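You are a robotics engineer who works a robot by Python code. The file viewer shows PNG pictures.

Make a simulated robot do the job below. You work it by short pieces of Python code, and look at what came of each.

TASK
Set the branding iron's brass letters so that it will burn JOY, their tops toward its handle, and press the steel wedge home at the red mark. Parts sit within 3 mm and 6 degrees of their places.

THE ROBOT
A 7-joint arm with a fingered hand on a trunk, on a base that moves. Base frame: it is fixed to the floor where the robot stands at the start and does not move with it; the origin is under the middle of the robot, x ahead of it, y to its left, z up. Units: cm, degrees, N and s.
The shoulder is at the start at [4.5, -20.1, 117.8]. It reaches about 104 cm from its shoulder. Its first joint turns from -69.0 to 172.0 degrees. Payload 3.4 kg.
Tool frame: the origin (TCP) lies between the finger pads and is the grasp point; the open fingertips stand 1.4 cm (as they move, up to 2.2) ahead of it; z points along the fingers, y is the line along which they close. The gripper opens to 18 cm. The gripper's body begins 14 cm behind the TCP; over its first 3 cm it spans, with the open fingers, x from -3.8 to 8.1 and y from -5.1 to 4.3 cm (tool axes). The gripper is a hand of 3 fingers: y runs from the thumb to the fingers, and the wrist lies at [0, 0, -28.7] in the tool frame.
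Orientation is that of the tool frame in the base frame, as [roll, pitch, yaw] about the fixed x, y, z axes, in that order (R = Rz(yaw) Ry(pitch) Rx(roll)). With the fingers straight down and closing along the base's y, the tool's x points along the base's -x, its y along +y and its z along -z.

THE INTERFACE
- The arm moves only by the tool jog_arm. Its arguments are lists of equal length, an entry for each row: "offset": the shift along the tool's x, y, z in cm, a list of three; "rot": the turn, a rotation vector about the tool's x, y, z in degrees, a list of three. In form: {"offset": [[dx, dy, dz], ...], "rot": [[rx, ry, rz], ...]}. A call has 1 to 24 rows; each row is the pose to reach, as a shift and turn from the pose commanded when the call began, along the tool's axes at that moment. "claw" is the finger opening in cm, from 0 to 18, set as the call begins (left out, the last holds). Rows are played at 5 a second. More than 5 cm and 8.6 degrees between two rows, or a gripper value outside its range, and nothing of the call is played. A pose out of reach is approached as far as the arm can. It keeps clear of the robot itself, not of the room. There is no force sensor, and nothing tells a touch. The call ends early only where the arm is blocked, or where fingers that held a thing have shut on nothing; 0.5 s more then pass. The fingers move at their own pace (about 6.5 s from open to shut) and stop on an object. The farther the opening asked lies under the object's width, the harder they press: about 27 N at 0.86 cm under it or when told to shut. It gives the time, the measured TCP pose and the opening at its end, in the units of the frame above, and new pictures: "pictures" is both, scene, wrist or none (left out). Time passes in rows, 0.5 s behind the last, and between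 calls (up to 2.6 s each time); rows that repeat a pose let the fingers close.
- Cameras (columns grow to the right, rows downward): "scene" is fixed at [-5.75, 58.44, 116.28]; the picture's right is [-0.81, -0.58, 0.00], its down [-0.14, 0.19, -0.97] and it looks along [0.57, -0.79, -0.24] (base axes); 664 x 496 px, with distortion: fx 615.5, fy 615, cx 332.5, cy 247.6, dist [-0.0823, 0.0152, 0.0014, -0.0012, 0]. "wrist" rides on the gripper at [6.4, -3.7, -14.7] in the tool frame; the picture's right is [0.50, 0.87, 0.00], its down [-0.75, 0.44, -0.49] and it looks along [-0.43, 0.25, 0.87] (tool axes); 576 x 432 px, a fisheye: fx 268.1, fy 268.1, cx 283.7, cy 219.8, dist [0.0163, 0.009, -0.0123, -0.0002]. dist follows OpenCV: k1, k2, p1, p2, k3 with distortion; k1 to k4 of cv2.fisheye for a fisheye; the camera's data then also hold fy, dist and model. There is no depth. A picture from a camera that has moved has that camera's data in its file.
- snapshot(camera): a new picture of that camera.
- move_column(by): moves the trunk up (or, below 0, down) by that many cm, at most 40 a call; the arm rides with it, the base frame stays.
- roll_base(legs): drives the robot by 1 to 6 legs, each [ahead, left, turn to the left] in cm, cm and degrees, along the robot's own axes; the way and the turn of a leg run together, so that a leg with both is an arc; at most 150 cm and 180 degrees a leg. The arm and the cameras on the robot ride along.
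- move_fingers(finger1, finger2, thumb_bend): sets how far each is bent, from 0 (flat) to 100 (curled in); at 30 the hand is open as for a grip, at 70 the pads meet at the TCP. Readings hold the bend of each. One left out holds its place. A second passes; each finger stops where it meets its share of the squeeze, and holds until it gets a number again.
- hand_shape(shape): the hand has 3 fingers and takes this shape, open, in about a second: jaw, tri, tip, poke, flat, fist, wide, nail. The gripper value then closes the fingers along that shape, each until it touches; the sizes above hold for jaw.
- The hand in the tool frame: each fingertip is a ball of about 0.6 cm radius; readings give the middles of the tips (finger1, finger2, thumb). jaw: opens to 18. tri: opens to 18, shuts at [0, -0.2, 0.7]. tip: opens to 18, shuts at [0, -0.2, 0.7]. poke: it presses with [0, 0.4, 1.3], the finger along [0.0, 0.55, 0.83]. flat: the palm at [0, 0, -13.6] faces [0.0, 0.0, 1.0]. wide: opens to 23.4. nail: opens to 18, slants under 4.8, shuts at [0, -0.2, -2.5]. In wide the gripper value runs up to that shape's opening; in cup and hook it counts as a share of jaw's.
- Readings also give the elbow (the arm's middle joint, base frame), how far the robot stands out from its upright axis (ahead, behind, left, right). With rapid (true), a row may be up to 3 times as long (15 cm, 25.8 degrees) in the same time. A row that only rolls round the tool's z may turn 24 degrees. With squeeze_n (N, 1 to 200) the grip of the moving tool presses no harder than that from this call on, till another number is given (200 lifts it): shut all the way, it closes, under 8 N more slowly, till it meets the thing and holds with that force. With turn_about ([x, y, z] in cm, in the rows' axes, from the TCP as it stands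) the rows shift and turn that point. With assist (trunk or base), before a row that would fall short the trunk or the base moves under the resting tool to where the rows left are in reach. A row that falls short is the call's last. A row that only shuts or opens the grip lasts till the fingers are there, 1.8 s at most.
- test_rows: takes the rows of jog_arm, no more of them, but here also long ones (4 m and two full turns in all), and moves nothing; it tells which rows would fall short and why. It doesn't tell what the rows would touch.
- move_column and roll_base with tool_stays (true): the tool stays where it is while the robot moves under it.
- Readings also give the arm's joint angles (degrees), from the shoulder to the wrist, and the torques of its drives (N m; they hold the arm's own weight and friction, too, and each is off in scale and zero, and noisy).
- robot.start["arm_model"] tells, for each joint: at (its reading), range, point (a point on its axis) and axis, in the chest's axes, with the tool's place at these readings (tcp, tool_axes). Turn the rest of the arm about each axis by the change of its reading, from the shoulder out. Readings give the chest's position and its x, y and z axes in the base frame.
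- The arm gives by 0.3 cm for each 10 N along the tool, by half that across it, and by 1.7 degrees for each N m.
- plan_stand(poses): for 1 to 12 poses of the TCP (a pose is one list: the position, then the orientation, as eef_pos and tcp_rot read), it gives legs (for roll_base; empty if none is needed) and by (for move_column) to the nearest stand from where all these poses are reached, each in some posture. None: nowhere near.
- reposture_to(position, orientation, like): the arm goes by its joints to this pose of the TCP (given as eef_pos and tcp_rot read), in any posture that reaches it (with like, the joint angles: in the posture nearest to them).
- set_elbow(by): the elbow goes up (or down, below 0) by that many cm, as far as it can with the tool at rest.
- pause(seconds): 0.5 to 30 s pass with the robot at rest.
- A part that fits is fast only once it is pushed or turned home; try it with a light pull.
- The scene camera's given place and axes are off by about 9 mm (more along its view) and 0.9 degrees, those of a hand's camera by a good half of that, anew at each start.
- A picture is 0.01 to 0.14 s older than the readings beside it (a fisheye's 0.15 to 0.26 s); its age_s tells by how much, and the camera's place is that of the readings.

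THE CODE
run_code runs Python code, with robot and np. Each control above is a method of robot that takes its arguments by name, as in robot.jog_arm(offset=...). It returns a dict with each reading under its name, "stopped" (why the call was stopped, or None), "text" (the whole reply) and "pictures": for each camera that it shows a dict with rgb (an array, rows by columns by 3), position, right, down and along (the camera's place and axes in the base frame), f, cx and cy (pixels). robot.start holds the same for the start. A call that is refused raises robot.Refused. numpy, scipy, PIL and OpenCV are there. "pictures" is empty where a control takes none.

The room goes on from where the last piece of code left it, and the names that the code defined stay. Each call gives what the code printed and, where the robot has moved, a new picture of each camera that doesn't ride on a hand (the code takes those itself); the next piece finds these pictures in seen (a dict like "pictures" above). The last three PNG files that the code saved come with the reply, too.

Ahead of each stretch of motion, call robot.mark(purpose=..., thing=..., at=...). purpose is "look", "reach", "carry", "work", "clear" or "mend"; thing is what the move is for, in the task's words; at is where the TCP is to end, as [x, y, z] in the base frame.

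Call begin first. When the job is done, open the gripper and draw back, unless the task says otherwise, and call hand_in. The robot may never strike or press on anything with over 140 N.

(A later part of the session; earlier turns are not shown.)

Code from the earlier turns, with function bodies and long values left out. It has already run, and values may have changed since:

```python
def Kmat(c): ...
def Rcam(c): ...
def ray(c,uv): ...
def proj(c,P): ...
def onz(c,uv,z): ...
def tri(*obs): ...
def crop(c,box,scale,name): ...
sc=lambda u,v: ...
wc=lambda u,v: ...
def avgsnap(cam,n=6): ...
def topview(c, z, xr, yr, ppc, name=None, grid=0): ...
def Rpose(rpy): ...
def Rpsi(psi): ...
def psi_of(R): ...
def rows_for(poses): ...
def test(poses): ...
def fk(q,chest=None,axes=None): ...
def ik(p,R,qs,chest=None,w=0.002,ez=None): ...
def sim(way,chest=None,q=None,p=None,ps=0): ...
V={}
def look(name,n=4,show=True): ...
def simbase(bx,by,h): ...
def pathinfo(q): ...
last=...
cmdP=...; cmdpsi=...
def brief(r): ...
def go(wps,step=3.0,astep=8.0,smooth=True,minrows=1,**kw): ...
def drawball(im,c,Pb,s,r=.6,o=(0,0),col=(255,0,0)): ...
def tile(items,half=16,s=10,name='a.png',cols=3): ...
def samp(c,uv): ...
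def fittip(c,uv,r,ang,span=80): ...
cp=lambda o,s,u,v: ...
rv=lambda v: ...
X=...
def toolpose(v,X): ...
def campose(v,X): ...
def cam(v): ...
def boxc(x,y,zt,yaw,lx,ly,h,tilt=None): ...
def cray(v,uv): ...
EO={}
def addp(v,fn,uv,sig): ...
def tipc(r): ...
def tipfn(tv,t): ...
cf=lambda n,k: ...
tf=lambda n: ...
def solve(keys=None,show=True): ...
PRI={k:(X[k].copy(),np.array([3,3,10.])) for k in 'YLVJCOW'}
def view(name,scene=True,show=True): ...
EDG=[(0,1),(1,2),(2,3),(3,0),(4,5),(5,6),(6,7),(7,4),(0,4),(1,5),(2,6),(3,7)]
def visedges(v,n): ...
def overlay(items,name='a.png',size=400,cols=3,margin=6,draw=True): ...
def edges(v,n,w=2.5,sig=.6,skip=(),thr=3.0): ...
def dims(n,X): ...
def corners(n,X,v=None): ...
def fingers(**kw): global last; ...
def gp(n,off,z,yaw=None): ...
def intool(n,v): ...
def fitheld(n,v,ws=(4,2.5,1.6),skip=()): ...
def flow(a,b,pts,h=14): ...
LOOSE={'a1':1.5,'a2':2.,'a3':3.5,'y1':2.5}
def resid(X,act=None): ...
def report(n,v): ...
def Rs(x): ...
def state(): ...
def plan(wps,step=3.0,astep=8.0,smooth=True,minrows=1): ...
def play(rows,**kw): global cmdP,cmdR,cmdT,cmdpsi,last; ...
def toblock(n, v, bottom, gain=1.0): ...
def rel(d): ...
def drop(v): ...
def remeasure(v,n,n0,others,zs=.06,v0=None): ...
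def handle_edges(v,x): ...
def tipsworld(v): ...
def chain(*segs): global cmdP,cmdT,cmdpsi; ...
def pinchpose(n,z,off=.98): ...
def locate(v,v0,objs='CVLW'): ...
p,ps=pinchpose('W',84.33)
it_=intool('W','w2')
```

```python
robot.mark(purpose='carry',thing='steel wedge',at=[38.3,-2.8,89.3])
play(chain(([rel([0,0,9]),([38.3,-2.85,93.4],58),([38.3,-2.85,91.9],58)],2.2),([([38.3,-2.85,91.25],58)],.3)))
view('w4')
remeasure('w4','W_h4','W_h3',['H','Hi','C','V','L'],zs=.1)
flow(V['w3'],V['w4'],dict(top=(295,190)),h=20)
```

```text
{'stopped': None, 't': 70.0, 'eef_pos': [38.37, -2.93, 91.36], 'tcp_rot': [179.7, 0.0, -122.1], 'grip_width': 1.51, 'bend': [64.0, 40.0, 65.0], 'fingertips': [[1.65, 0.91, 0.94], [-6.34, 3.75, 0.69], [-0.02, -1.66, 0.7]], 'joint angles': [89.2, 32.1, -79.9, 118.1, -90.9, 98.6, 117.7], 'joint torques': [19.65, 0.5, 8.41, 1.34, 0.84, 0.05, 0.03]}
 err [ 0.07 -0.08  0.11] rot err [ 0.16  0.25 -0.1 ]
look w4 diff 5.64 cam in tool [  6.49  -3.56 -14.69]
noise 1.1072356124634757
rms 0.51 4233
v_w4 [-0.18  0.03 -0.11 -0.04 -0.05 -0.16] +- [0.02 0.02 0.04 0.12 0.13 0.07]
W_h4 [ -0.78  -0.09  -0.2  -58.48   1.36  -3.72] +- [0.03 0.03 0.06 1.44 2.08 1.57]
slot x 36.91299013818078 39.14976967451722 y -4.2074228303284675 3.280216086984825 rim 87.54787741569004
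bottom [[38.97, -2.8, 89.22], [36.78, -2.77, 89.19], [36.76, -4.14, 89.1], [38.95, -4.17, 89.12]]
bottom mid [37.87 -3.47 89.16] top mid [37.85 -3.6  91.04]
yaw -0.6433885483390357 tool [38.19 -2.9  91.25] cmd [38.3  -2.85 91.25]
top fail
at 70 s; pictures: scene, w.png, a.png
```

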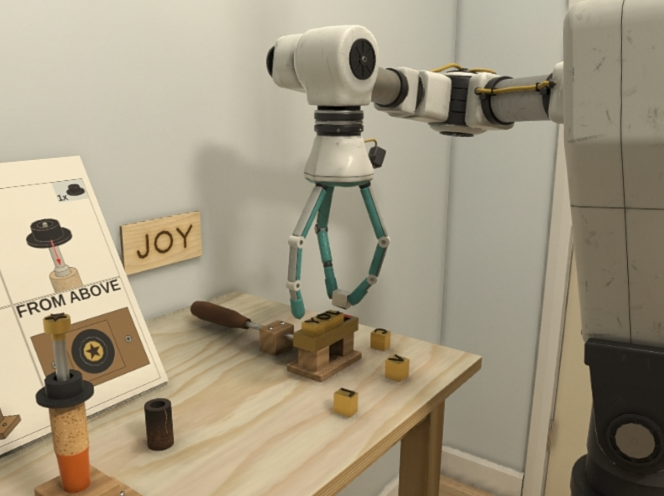

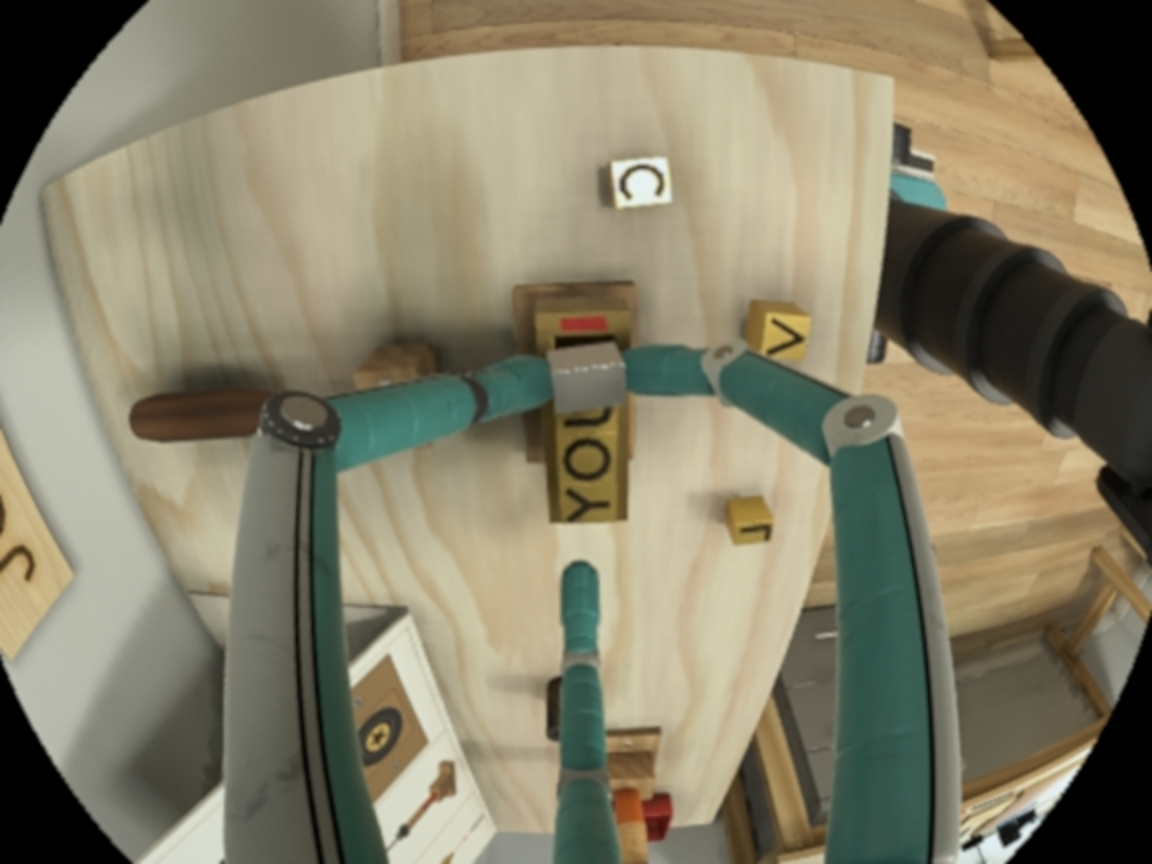

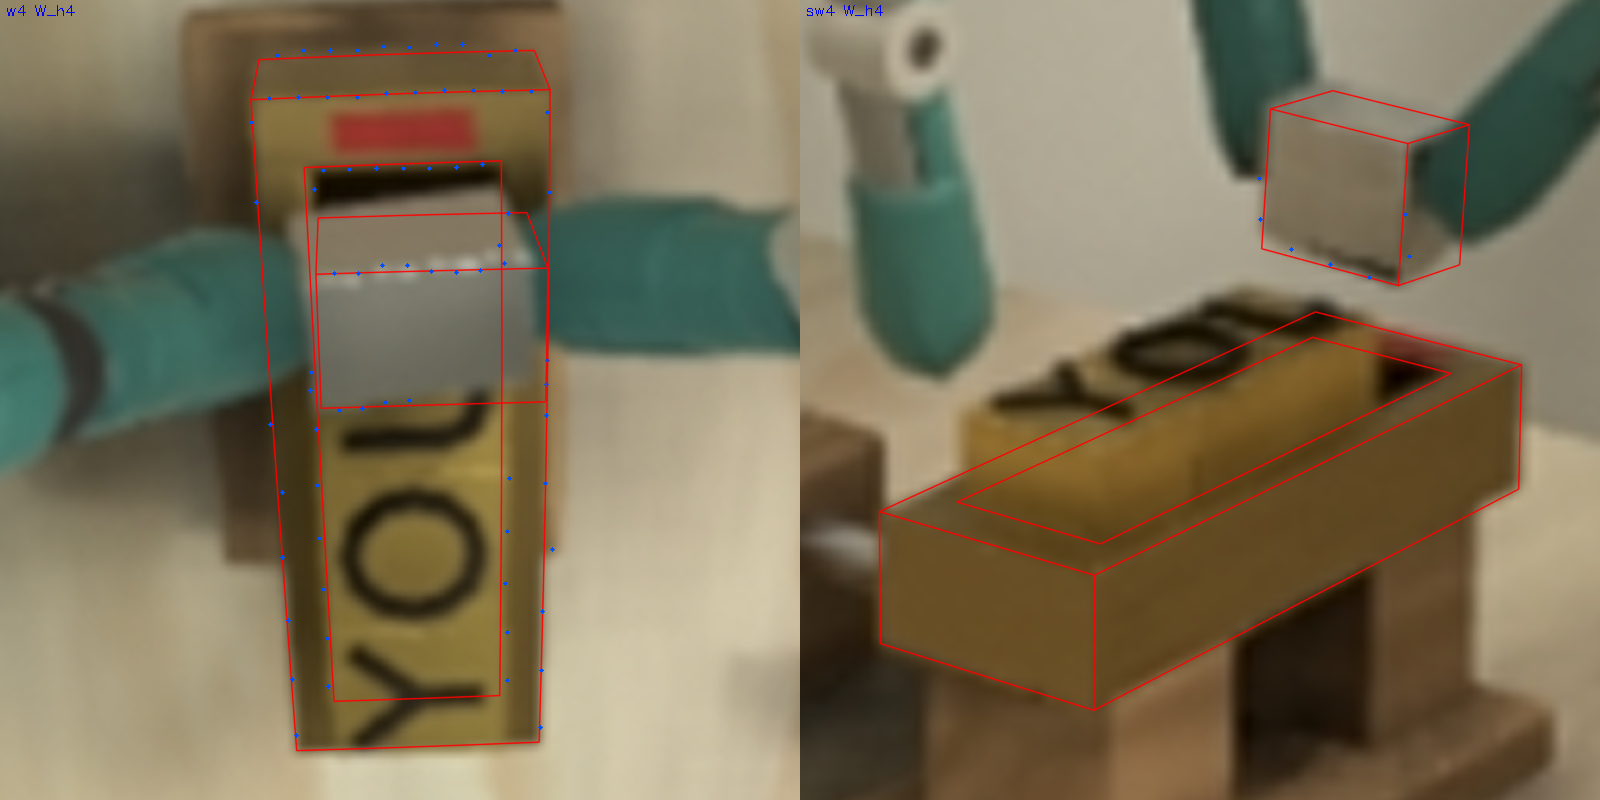

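```python
X['W_h4']=np.array([-.72,-.27,-.2,-53.5,0,0.]); PRI['W_h4']=(X['W_h4'].copy(),np.array([.3,.3,.12,5,4,4]))
for w in (3,2,1.5):
    edges('w4','W_h4',w,skip=[(2,3)]); edges('sw4','W_h4',w,thr=1.5); solve(['W_h4'],show=(w<2))
report('W_h4','w4')
overlay([('w4','W_h4'),('sw4','W_h4')],size=700,cols=2,margin=14)
overlay([('w4','W_h4'),('sw4','W_h4')],size=700,cols=2,margin=14,draw=False,name='b.png')
```

```text
rms 0.51 4241
W_h4 [ -0.75  -0.23  -0.18 -52.79  -3.43  -0.63] +- [0.03 0.03 0.03 1.3  1.49 1.36]
slot x 36.91299013818078 39.14976967451722 y -4.2074228303284675 3.280216086984825 rim 87.54787741569004
bottom [[39.11, -2.91, 89.22], [36.93, -3.11, 89.1], [37.05, -4.47, 89.14], [39.23, -4.28, 89.25]]
bottom mid [38.08 -3.69 89.18] top mid [37.98 -3.66 91.06]
yaw 5.100488873743264 tool [38.19 -2.9  91.25] cmd [38.3  -2.85 91.25]
at 70 s; pictures: a.png, b.png
```

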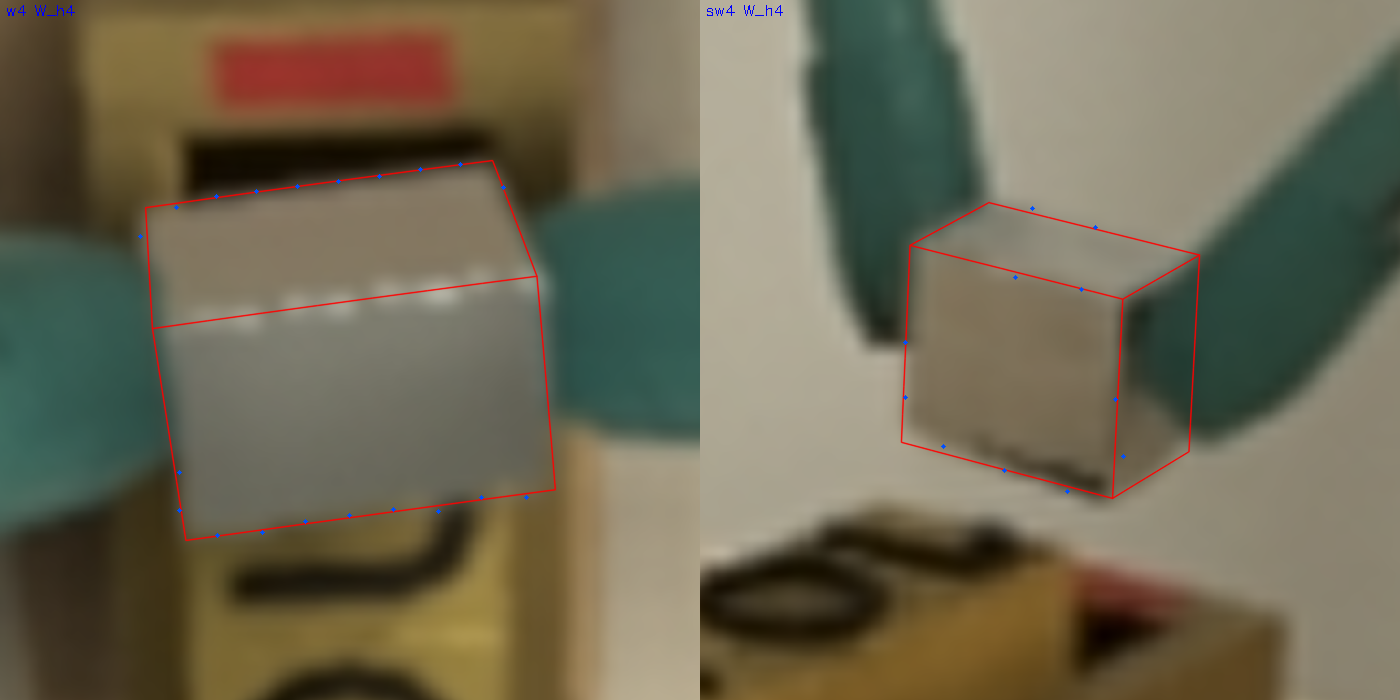

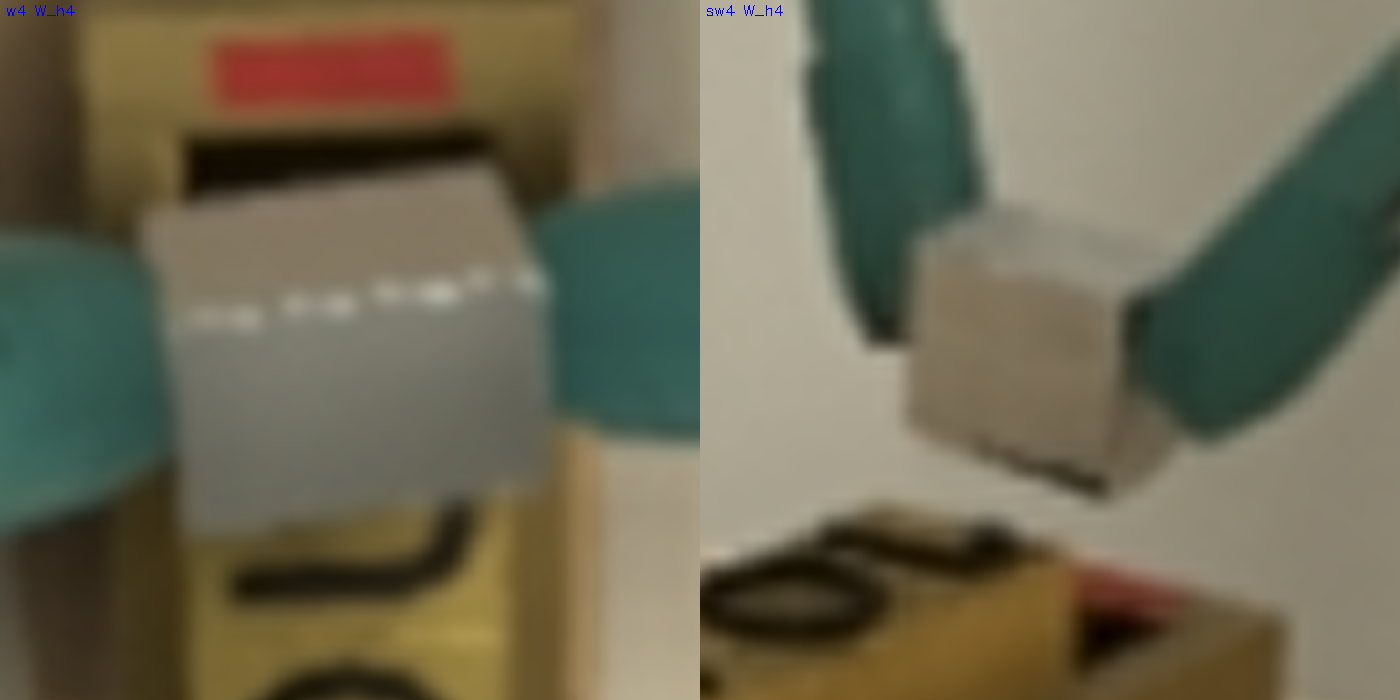

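```python
go([(cmdP+[.02,.12,-.3],cmdpsi-5.2),(cmdP+[.02,.2,-1.38],cmdpsi-5.2)],step=.3,astep=3.5)
view('w5',show=False)
def remW(v,n,n0,v0):
    locate(v,v0,'CVL'); X[n]=X[n0].copy(); PRI[n]=(X[n0].copy(),np.array([.3,.3,.08,4,3,3]))
    for w in (3,2,1.5):
        edges(v,n,w,skip=[(2,3)]); edges('s'+v,n,w,thr=1.5,skip=EDG[4:8]); solve([n],show=(w<2))
    report(n,v); overlay([(v,[n,'H','Hi']),('s'+v,[n,'H','Hi'])],size=800,cols=2,margin=8)
    overlay([(v,n),('s'+v,n)],size=700,cols=2,margin=20,draw=False,name='b.png')
remW('w5','W_h5','W_h4','w4')
```

```text
{'stopped': None, 't': 71.7, 'eef_pos': [38.25, -2.7, 89.79], 'tcp_rot': [179.9, -0.2, -127.2], 'grip_width': 1.51, 'bend': [64.0, 40.0, 65.0], 'fingertips': [[1.65, 0.91, 0.94], [-6.34, 3.75, 0.69], [-0.02, -1.66, 0.7]], 'joint angles': [88.0, 31.7, -80.8, 118.1, -92.6, 97.9, 122.9], 'joint torques': [19.78, 1.74, 8.37, 1.72, 0.82, -0.06, 0.01]}
 err [-0.07 -0.05 -0.08] rot err [-0.1  0.2 -0. ]
look w5 diff 7.78 cam in tool [  6.39  -3.66 -14.88]
noise 1.1077130335842487
rms 0.51 4406
W_h5 [ -0.72  -0.24  -0.16 -53.55  -7.39   4.48] +- [0.03 0.03 0.04 1.53 1.71 1.55]
slot x 36.91299013818078 39.14976967451722 y -4.2074228303284675 3.280216086984825 rim 87.54787741569004
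bottom [[39.1, -2.94, 87.78], [36.91, -2.92, 87.66], [36.89, -4.28, 87.86], [39.08, -4.3, 87.97]]
bottom mid [38.   -3.61 87.82] top mid [37.9  -3.34 89.69]
yaw -0.5273060368170635 tool [38.15 -2.63 89.84] cmd [38.32 -2.65 89.87]
at 72 s; pictures: scene, a.png, b.png
```

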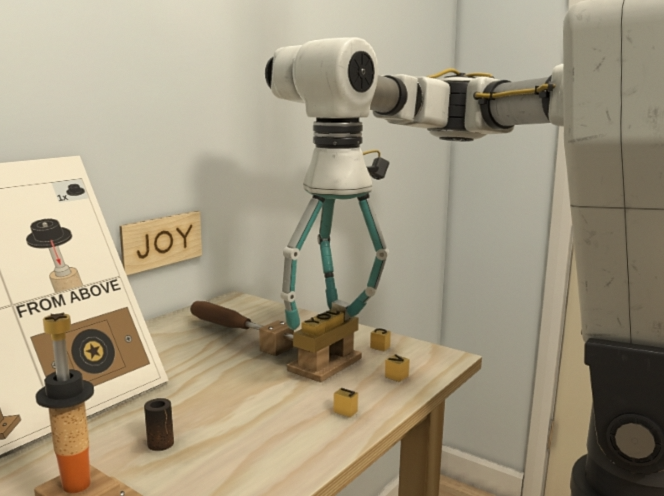

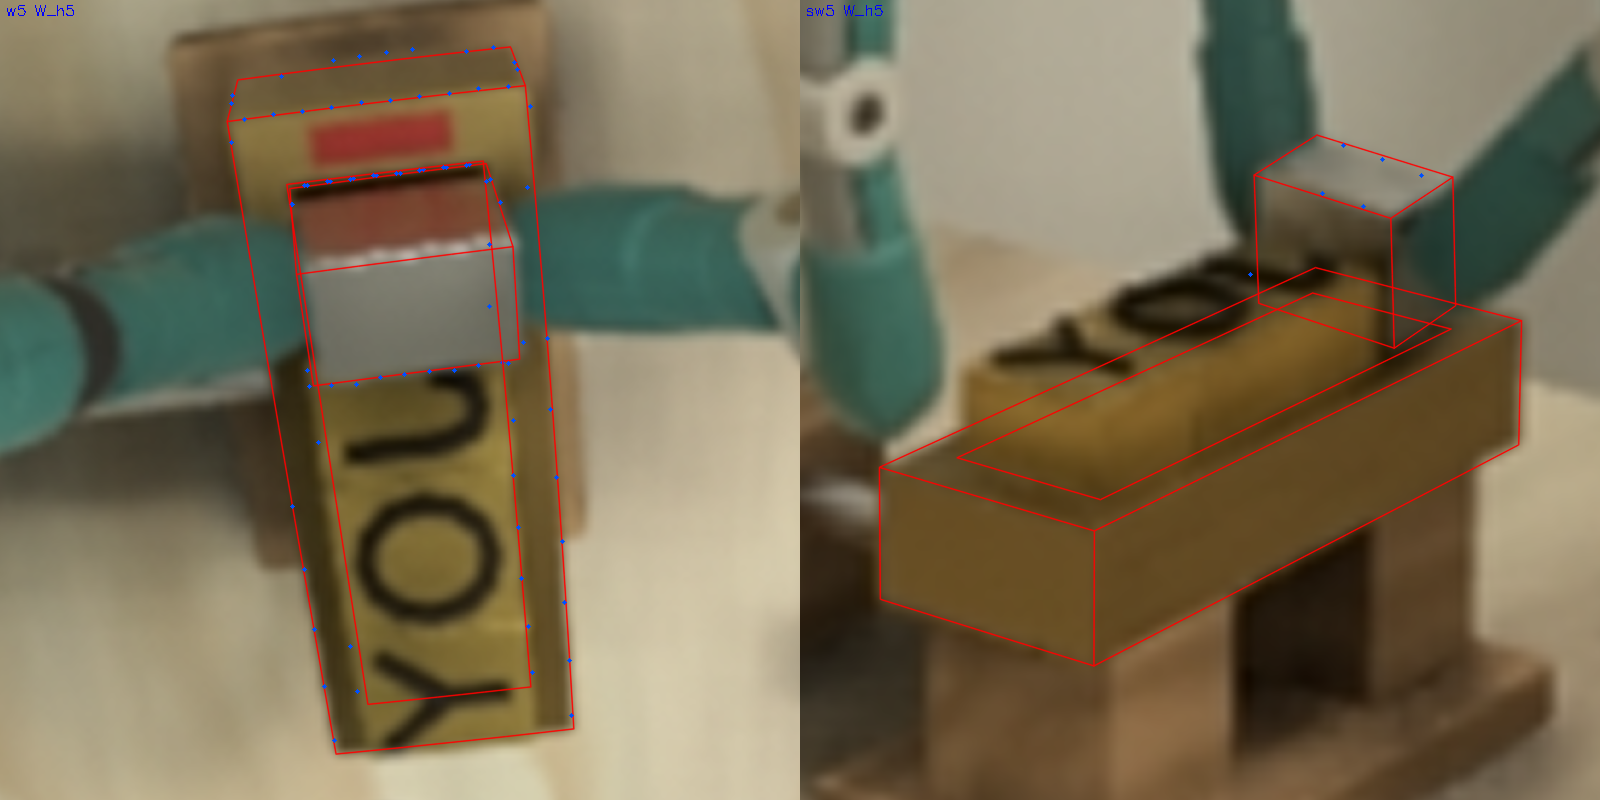

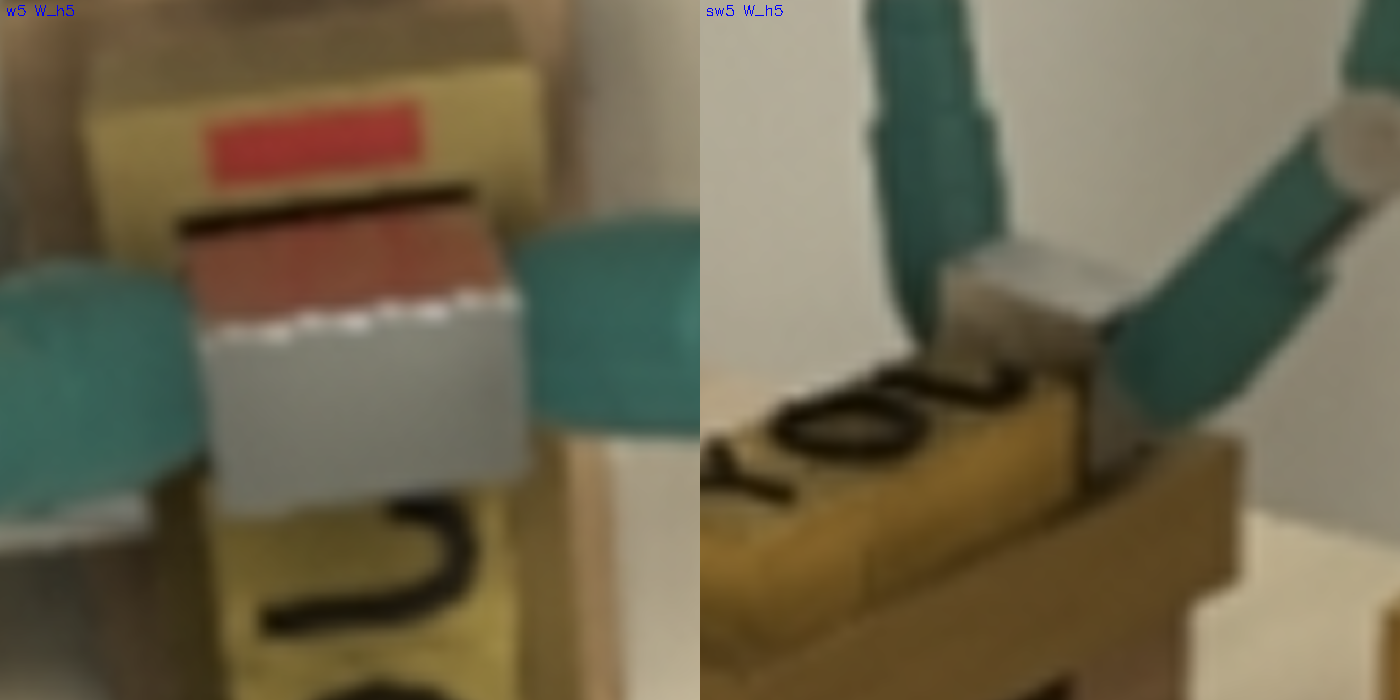

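```python
EO.pop(('w5','W_h5'),None); EO.pop(('sw5','W_h5'),None)
report('W_h4','w5')
C_=corners('W_h4',X,'w5'); m=C_[4:].mean(0); ex=X['H'][0]+.01-m[0]; ey=-3.42-m[1]; print(ex,ey)
if abs(ex)<.1 and abs(ey)<.12:
    go([rel([ex,ey,-.1]),rel([ex,ey,-.6])],step=.2)
    view('w6',show=False); locate('w6','w5','CVL'); report('W_h4','w6')
    overlay([('w5',['W_h4']),('w6',['W_h4']),('sw6',['W_h4'])],size=520,cols=3,margin=20)
    overlay([('w6','W_h4'),('sw6','W_h4')],size=700,cols=2,margin=20,draw=False,name='b.png')
```

```text
slot x 36.91299013818078 39.14976967451722 y -4.2074228303284675 3.280216086984825 rim 87.54787741569004
bottom [[39.07, -2.74, 87.81], [36.88, -2.73, 87.7], [36.87, -4.11, 87.74], [39.06, -4.11, 87.85]]
bottom mid [37.97 -3.42 87.78] top mid [37.87 -3.37 89.66]
yaw 0.041115316567356286 tool [38.15 -2.63 89.84] cmd [38.32 -2.65 89.87]
0.07133749289442193 0.0024329819763035943
{'stopped': None, 't': 73.1, 'eef_pos': [38.4, -2.69, 89.45], 'tcp_rot': [179.8, -0.2, -127.2], 'grip_width': 1.51, 'bend': [64.0, 40.0, 65.0], 'fingertips': [[1.79, 0.97, 0.91], [-6.34, 3.75, 0.69], [0.0, -1.48, 0.58]], 'joint angles': [87.5, 31.8, -81.2, 117.9, -93.2, 97.5, 122.6], 'joint torques': [19.98, 1.92, 8.62, 1.07, 0.21, -0.07, 0.02]}
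 err [ 0.01 -0.04  0.18] rot err [-0.04  0.28 -0.  ]
look w6 diff 8.02 cam in tool [  6.47  -3.63 -14.63]
noise 1.108027365315797
slot x 36.91299013818078 39.14976967451722 y -4.2074228303284675 3.280216086984825 rim 87.54787741569004
bottom [[39.18, -2.73, 87.33], [36.99, -2.73, 87.22], [36.99, -4.1, 87.26], [39.18, -4.1, 87.37]]
bottom mid [38.08 -3.41 87.29] top mid [37.99 -3.36 89.18]
yaw 0.06943896609778044 tool [38.26 -2.62 89.36] cmd [38.39 -2.65 89.27]
at 73 s; pictures: scene, a.png, b.png
```

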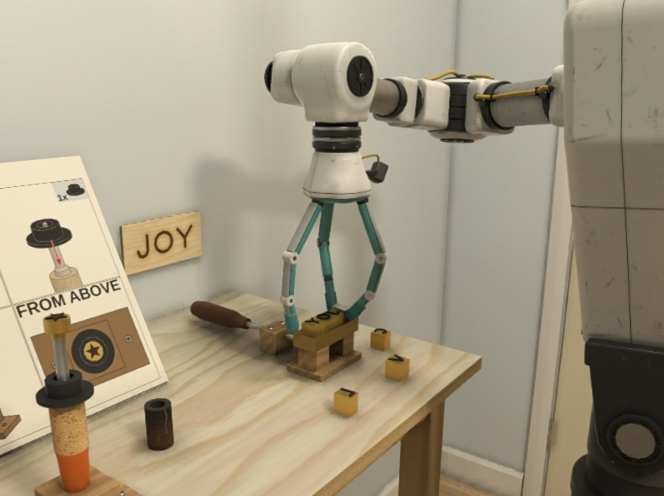

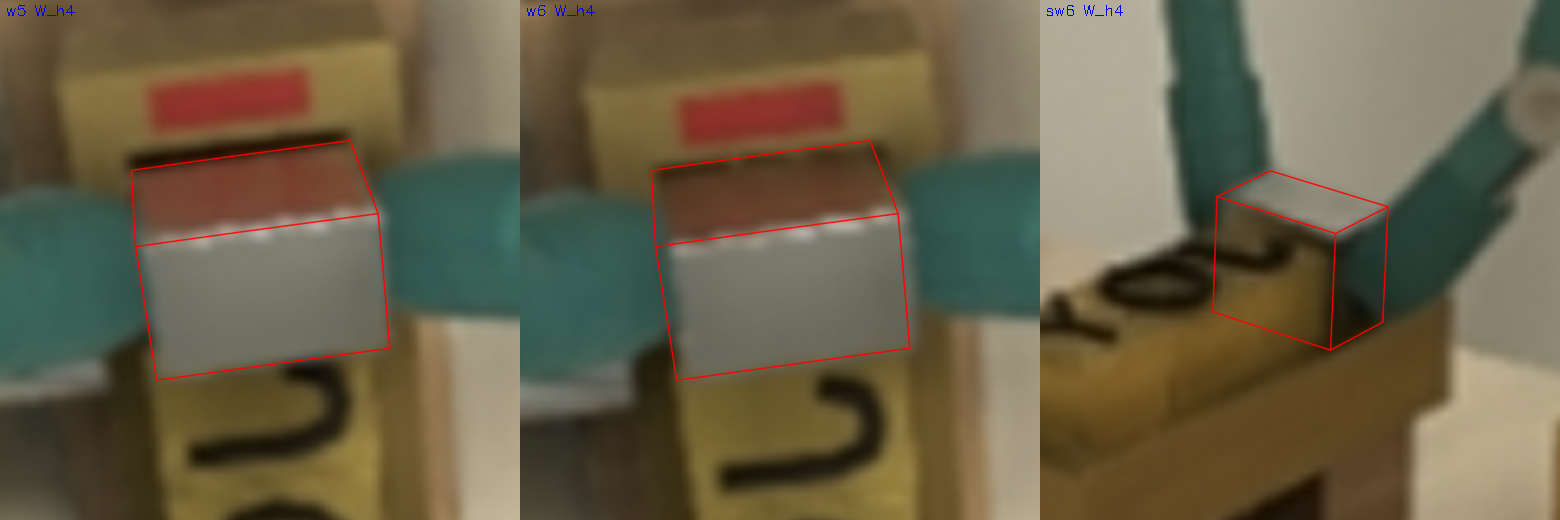

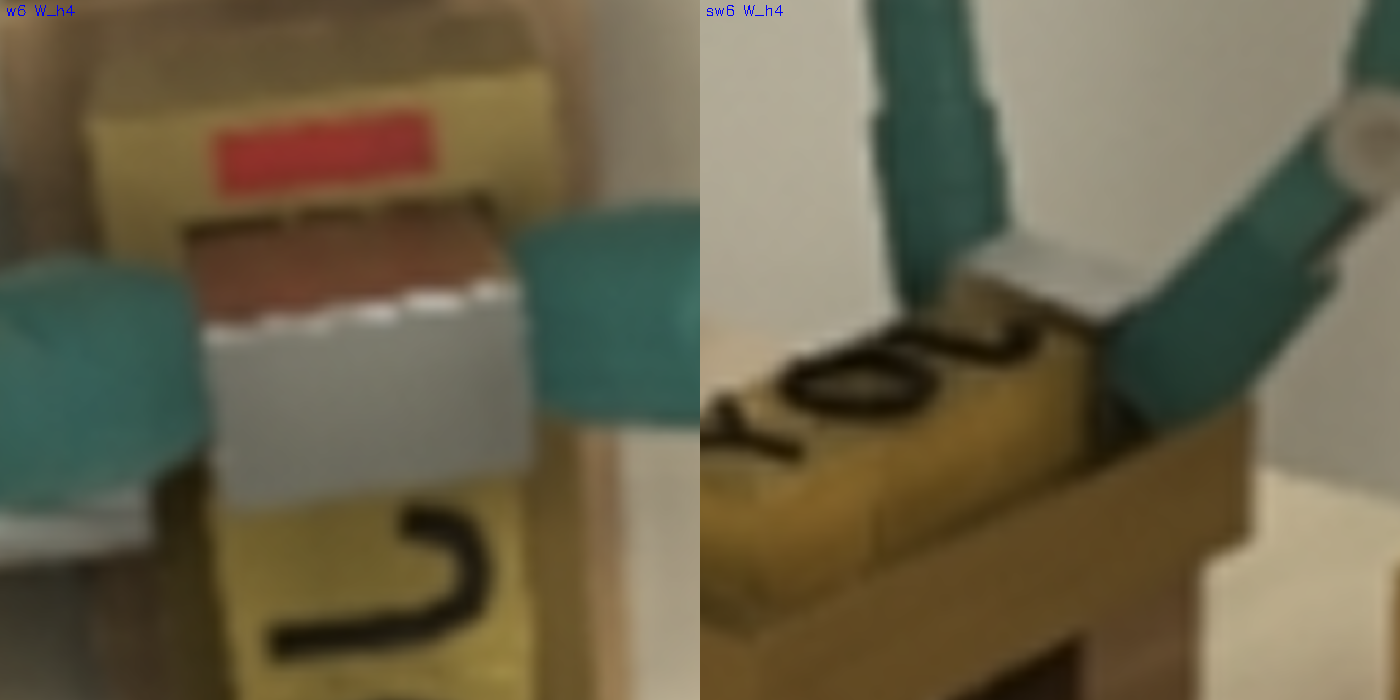

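```python
go([rel([-.12,.04,-.14])],step=.2)
view('w7',show=False)
fingers(finger1=62,thumb_bend=62)
view('w8',show=False)
tile([(V[k],(292,185)) for k in ('w7','w8')]+[(V[k],(336,320)) for k in ('sw7','sw8')],half=40,s=8,name='c.png',cols=2)
```

```text
{'stopped': None, 't': 73.7, 'eef_pos': [38.26, -2.57, 89.38], 'tcp_rot': [179.9, -0.1, -127.2], 'grip_width': 1.51, 'bend': [64.0, 40.0, 65.0], 'fingertips': [[1.79, 0.97, 0.91], [-6.34, 3.75, 0.69], [0.05, -1.58, 0.73]], 'joint angles': [87.4, 31.7, -81.2, 118.1, -93.4, 97.4, 122.9], 'joint torques': [19.75, 0.59, 8.05, 2.2, 1.08, 0.02, 0.07]}
 err [-0.01  0.04  0.25] rot err [-0.02  0.14 -0.  ]
look w7 diff 4.07 cam in tool [  6.48  -3.67 -14.58]
noise 1.1079561464208016
{'stopped': None, 't': 74.6, 'eef_pos': [38.2, -2.62, 89.19], 'tcp_rot': [179.9, -0.2, -127.2], 'grip_width': 2.63, 'bend': [62.0, 40.0, 62.0], 'fingertips': [[2.09, 1.18, 0.77], [-6.34, 3.75, 0.69], [0.05, -2.42, 0.67]], 'joint angles': [87.4, 31.7, -81.3, 118.1, -93.4, 97.4, 123.0], 'joint torques': [20.15, 1.2, 8.33, 1.52, 0.88, 0.04, 0.03]}
 err [-0.07 -0.01  0.06] rot err [-0.1  0.2 -0. ]
look w8 diff 8.26 cam in tool [  6.44  -3.65 -14.76]
noise 1.108404966643317
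at 75 s; pictures: scene, c.png
```

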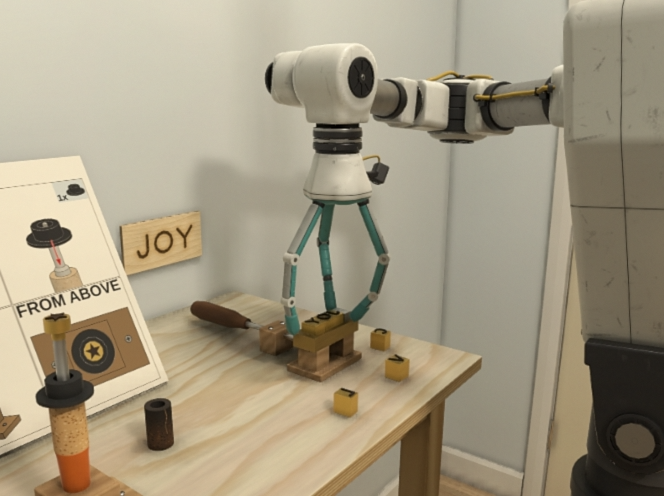

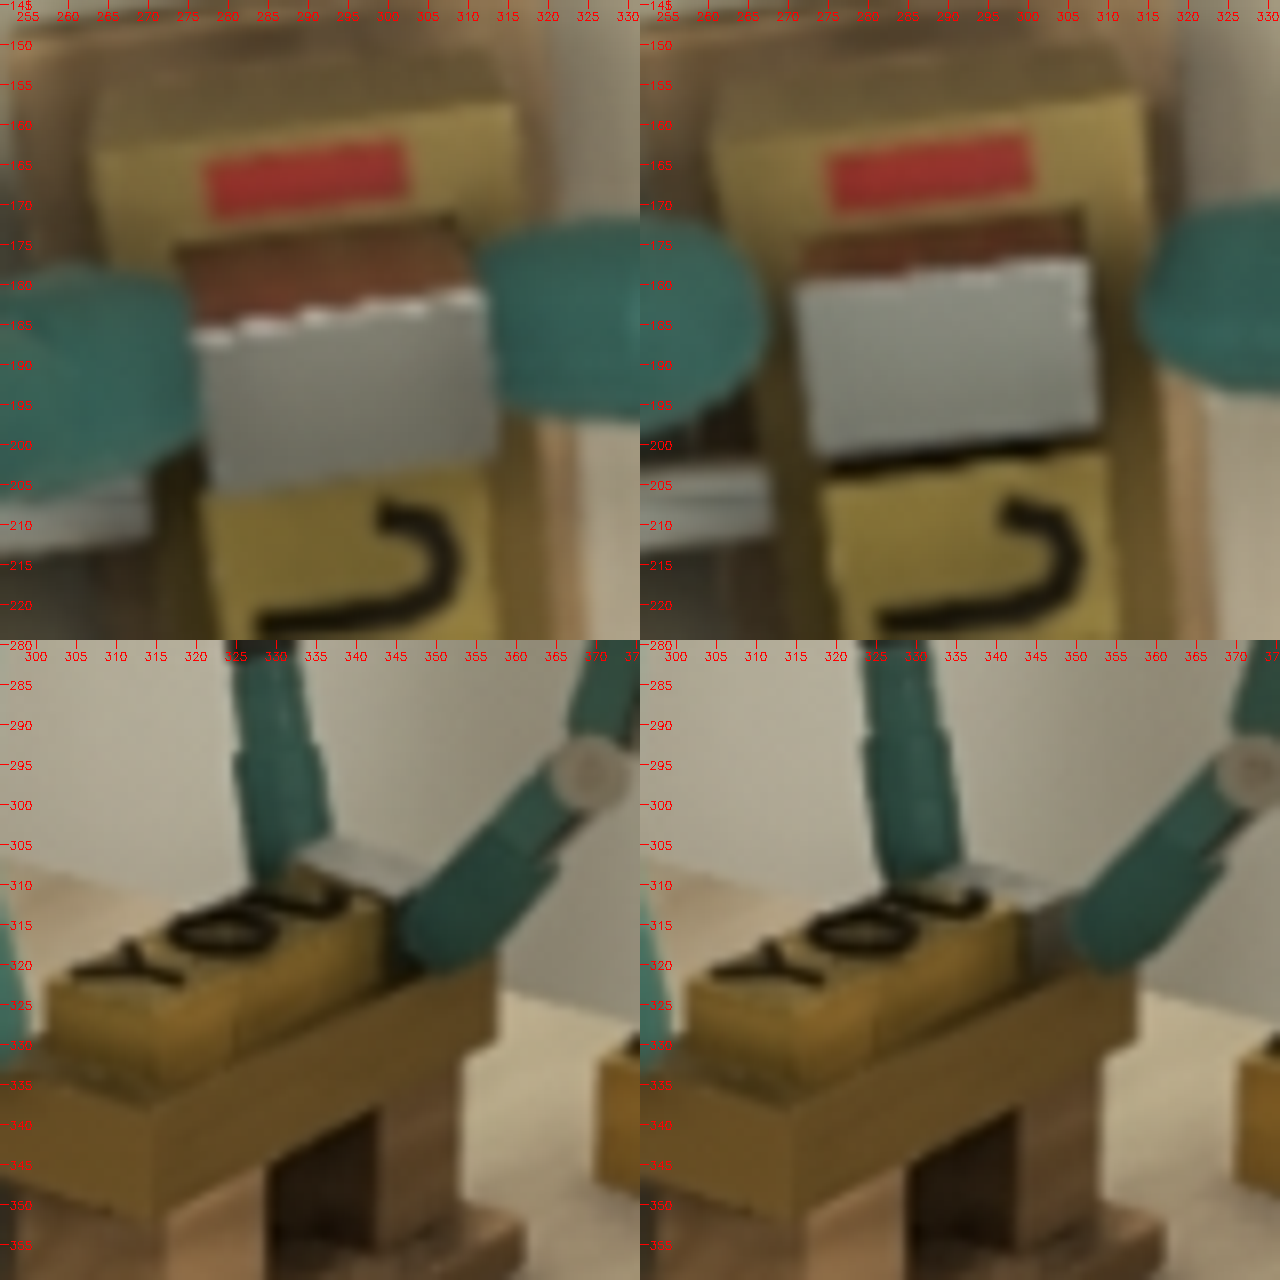

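```python
locate('w8','w6','CVL')
def fitW(v,n,init):
    X[n]=np.array(init,float); PRI[n]=(X[n].copy(),np.array([.05,.1,2,.3]))
    for w in (2.5,1.6):
        edges(v,n,w,skip=EDG[4:]); edges('s'+v,n,w,thr=1.5,skip=EDG[4:]+[(0,1)]); solve([n],show=(w<2))
fitW('w8','W_s8',[38.03,-3.45,0,88.72])
overlay([('w8','W_s8'),('sw8','W_s8')],size=600,cols=2,margin=20)
robot.mark(purpose='work',thing='steel wedge',at=[38.15,-3.05,89.9])
go([([38.2,-2.75,90.4],55),([38.15,-3.05,90.95],60)],step=.8)
fingers(finger1=70,thumb_bend=70)
view('w9',show=False); T0=np.array(last['joint torques'])
def force(T0):
    q=np.array(last['joint angles']); P0=fk(q)[0]; J=np.array([(fk(q+np.eye(7)[i]*.1)[0]-P0)/100/np.radians(.1) for i in range(7)])
    sg=np.array([.4,.5,.25,.3,.08,.08,.05]); return np.linalg.lstsq(J/sg[:,None],-(np.array(last['joint torques'])-T0)/sg,rcond=None)[0]
locate('w9','w8','CVL'); print(tipsworld('w9'))
tile([(V['w9'],(292,190)),(V['sw9'],(336,312))],half=40,s=8,name='c.png',cols=2)
```

```text
rms 0.5 4691
W_s8 [38.03 -3.49 -0.61 88.64] +- [0.01 0.03 1.01 0.06]
{'stopped': None, 't': 76.0, 'eef_pos': [37.99, -3.18, 91.0], 'tcp_rot': [179.8, -0.1, -120.0], 'grip_width': 2.72, 'bend': [62.0, 40.0, 62.0], 'fingertips': [[2.09, 1.18, 0.77], [-6.34, 3.75, 0.69], [0.05, -2.42, 0.67]], 'joint angles': [88.8, 32.2, -80.0, 118.7, -91.4, 98.6, 116.1], 'joint torques': [20.11, 0.85, 8.04, 1.51, 0.77, 0.06, -0.06]}
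 err [-0.16 -0.13  0.05] rot err [ 0.01  0.22 -0.  ]
{'stopped': None, 't': 77.1, 'eef_pos': [37.99, -3.19, 91.0], 'tcp_rot': [-179.9, -0.3, -120.0], 'grip_width': 0.0, 'bend': [70.0, 40.0, 70.0], 'fingertips': [[0.54, 0.35, 0.81], [-6.34, 3.75, 0.69], [-0.03, -0.64, 0.75]], 'joint angles': [88.9, 32.1, -80.1, 118.7, -91.4, 98.7, 116.1], 'joint torques': [19.62, 1.03, 8.3, 1.53, 0.85, 0.03, 0.01]}
 err [-0.16 -0.14  0.05] rot err [-0.31  0.06  0.  ]
look w9 diff 1.1 cam in tool [  6.35  -3.75 -14.83]
noise 1.1062229066836278
[[37.38 -3.36 90.11]
 [37.9   4.3  90.19]
 [38.52 -3.36 90.17]]
at 77 s; pictures: scene, a.png, c.png
```

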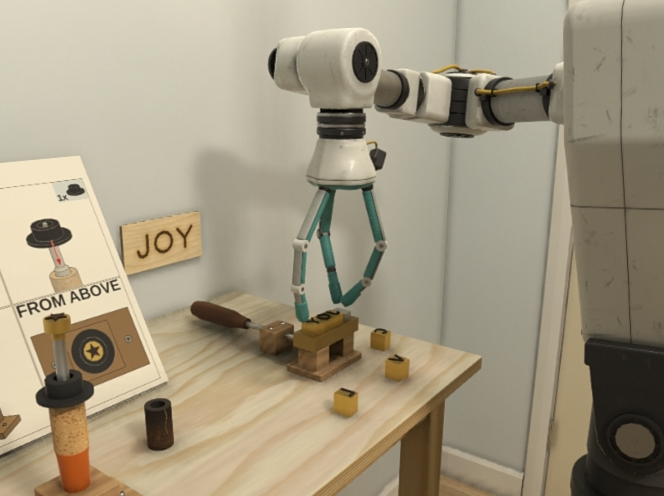

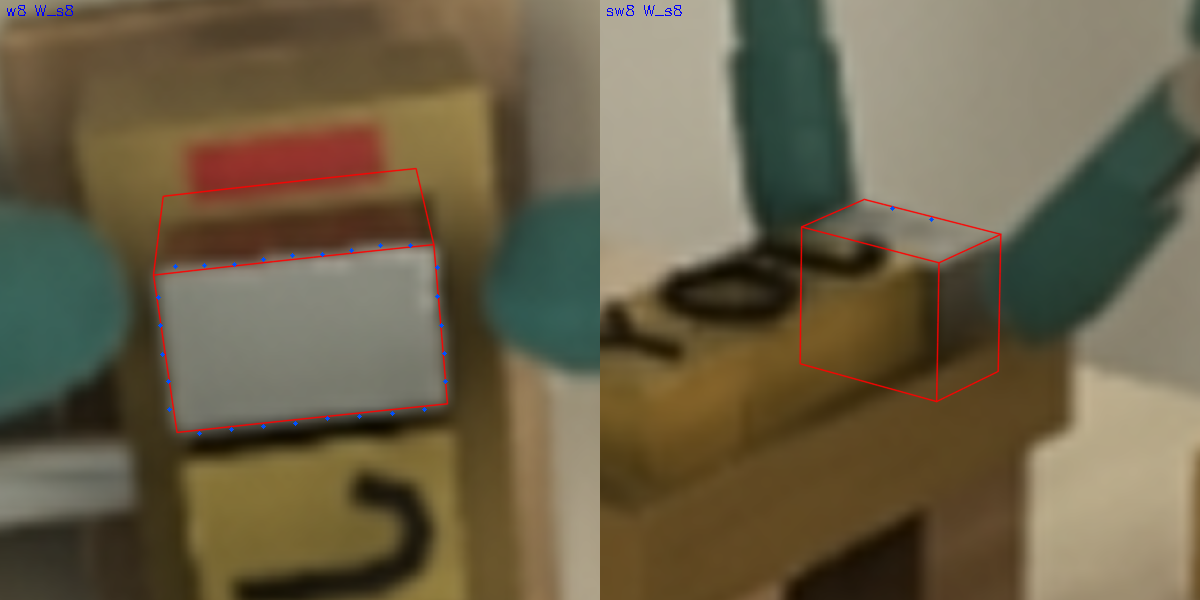

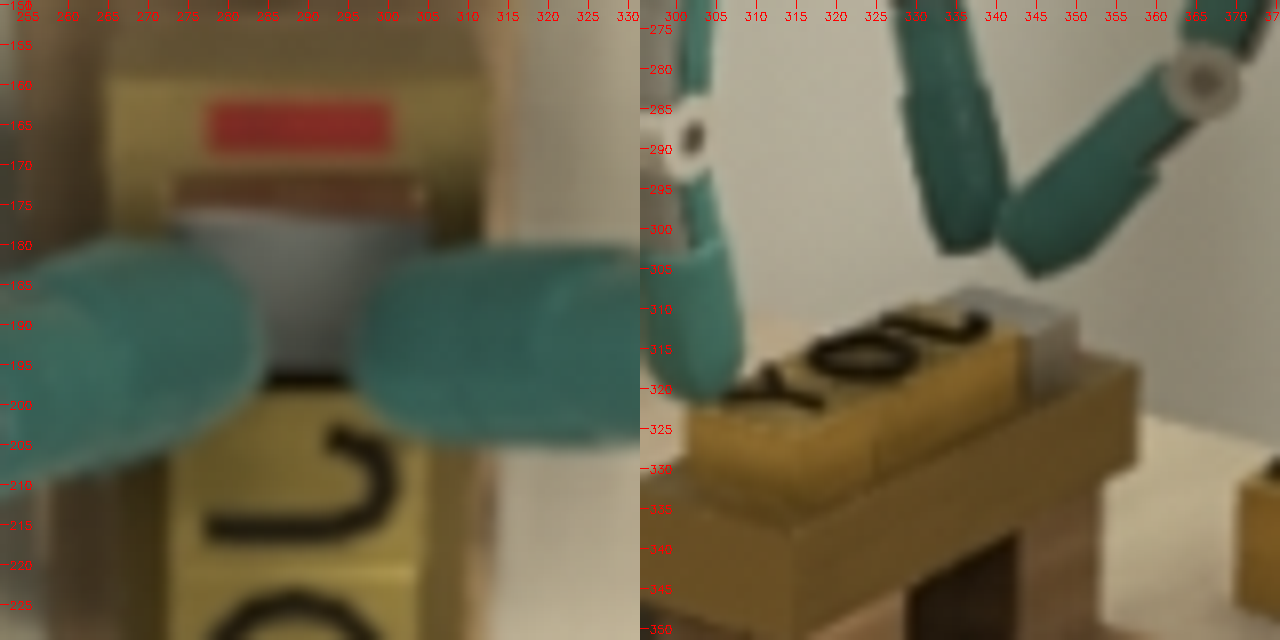

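```python
go([([38.23,-3.1,90.4],60),([38.23,-3.1,89.2],60)],step=.3)
print('force',force(T0))
view('p1',show=False); locate('p1','w9','CVL'); print(tipsworld('p1'))
tile([(V['p1'],(292,190)),(V['sp1'],(336,312))],half=30,s=11,name='c.png',cols=2)
```

```text
{'stopped': None, 't': 79.4, 'eef_pos': [38.16, -3.16, 89.94], 'tcp_rot': [-179.8, -0.2, -120.0], 'grip_width': 0.0, 'bend': [70.0, 40.0, 70.0], 'fingertips': [[0.49, 0.45, 0.71], [-6.34, 3.75, 0.69], [0.0, -0.53, 0.67]], 'joint angles': [87.9, 32.2, -80.7, 118.4, -92.8, 98.1, 115.5], 'joint torques': [12.81, 0.97, 1.9, 0.56, -0.59, -0.29, -0.01]}
 err [-0.07 -0.06  0.74] rot err [-0.27 -0.07  0.  ]
force [-0.57 -0.89 20.52]
look p1 diff 14.23 cam in tool [  6.35  -3.69 -14.76]
noise 1.106186213595074
[[37.49 -3.23 89.15]
 [38.06  4.33 89.12]
 [38.59 -3.3  89.2 ]]
at 79 s; pictures: scene, c.png
```

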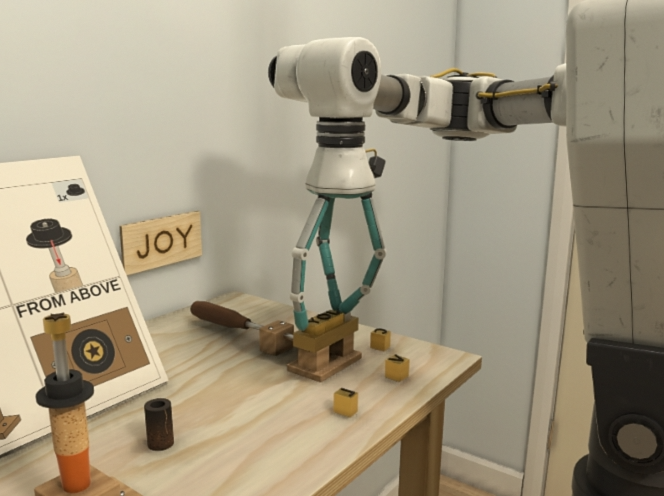

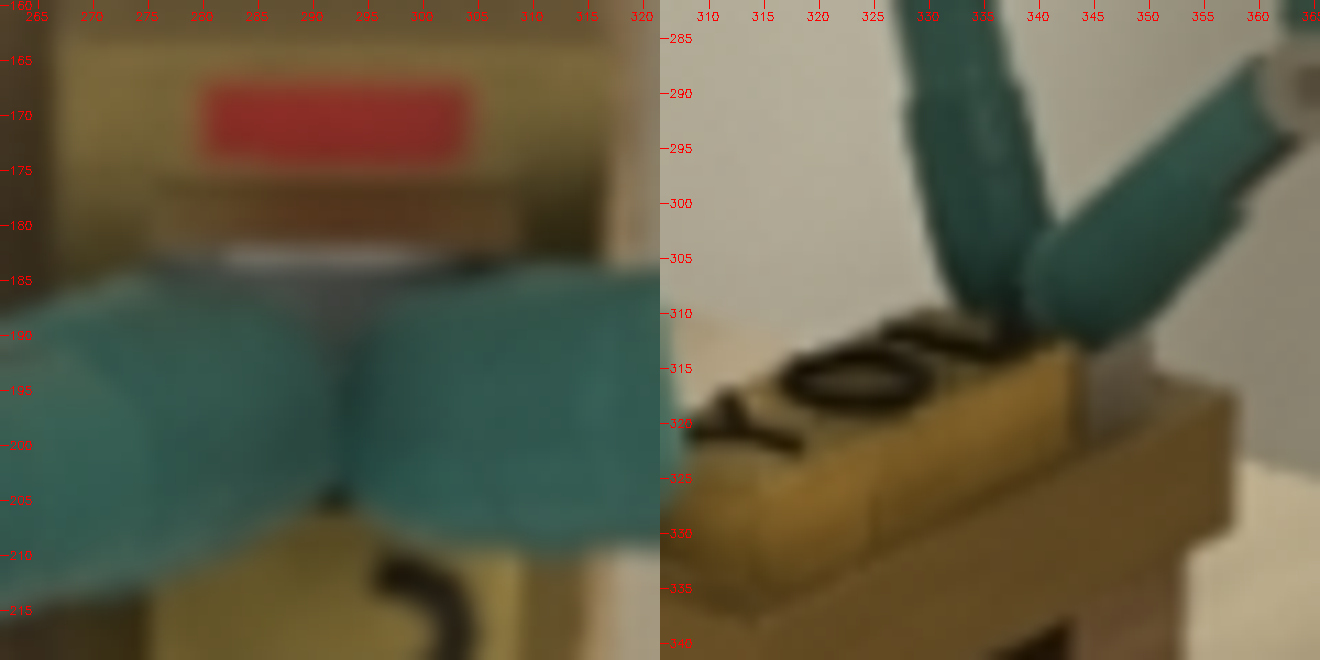

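```python
go([([38.23,-3.17,88.5],60)],step=.2)
print('force',force(T0))
view('p2',show=False); locate('p2','p1','CVL'); print(tipsworld('p2'))
tile([(V['p2'],(292,190)),(V['sp2'],(336,312))],half=30,s=11,name='c.png',cols=2)
```

```text
{'stopped': None, 't': 80.8, 'eef_pos': [38.17, -3.02, 89.94], 'tcp_rot': [-179.7, 0.0, -120.0], 'grip_width': 0.0, 'bend': [70.0, 40.0, 70.0], 'fingertips': [[0.54, 0.38, 0.75], [-6.34, 3.75, 0.69], [-0.05, -0.67, 0.69]], 'joint angles': [87.8, 32.2, -80.7, 118.3, -92.9, 98.0, 115.4], 'joint torques': [8.64, 1.99, -2.13, 0.46, -1.41, -0.64, -0.02]}
 err [-0.06  0.15  1.44] rot err [-0.15 -0.26  0.  ]
force [-0.68 -1.89 33.34]
look p2 diff 26.06 cam in tool [  6.4   -3.63 -14.86]
noise 1.1069720271333359
[[37.4  -3.29 89.15]
 [37.95  4.36 89.18]
 [38.61 -3.3  89.22]]
at 81 s; pictures: scene, c.png
```

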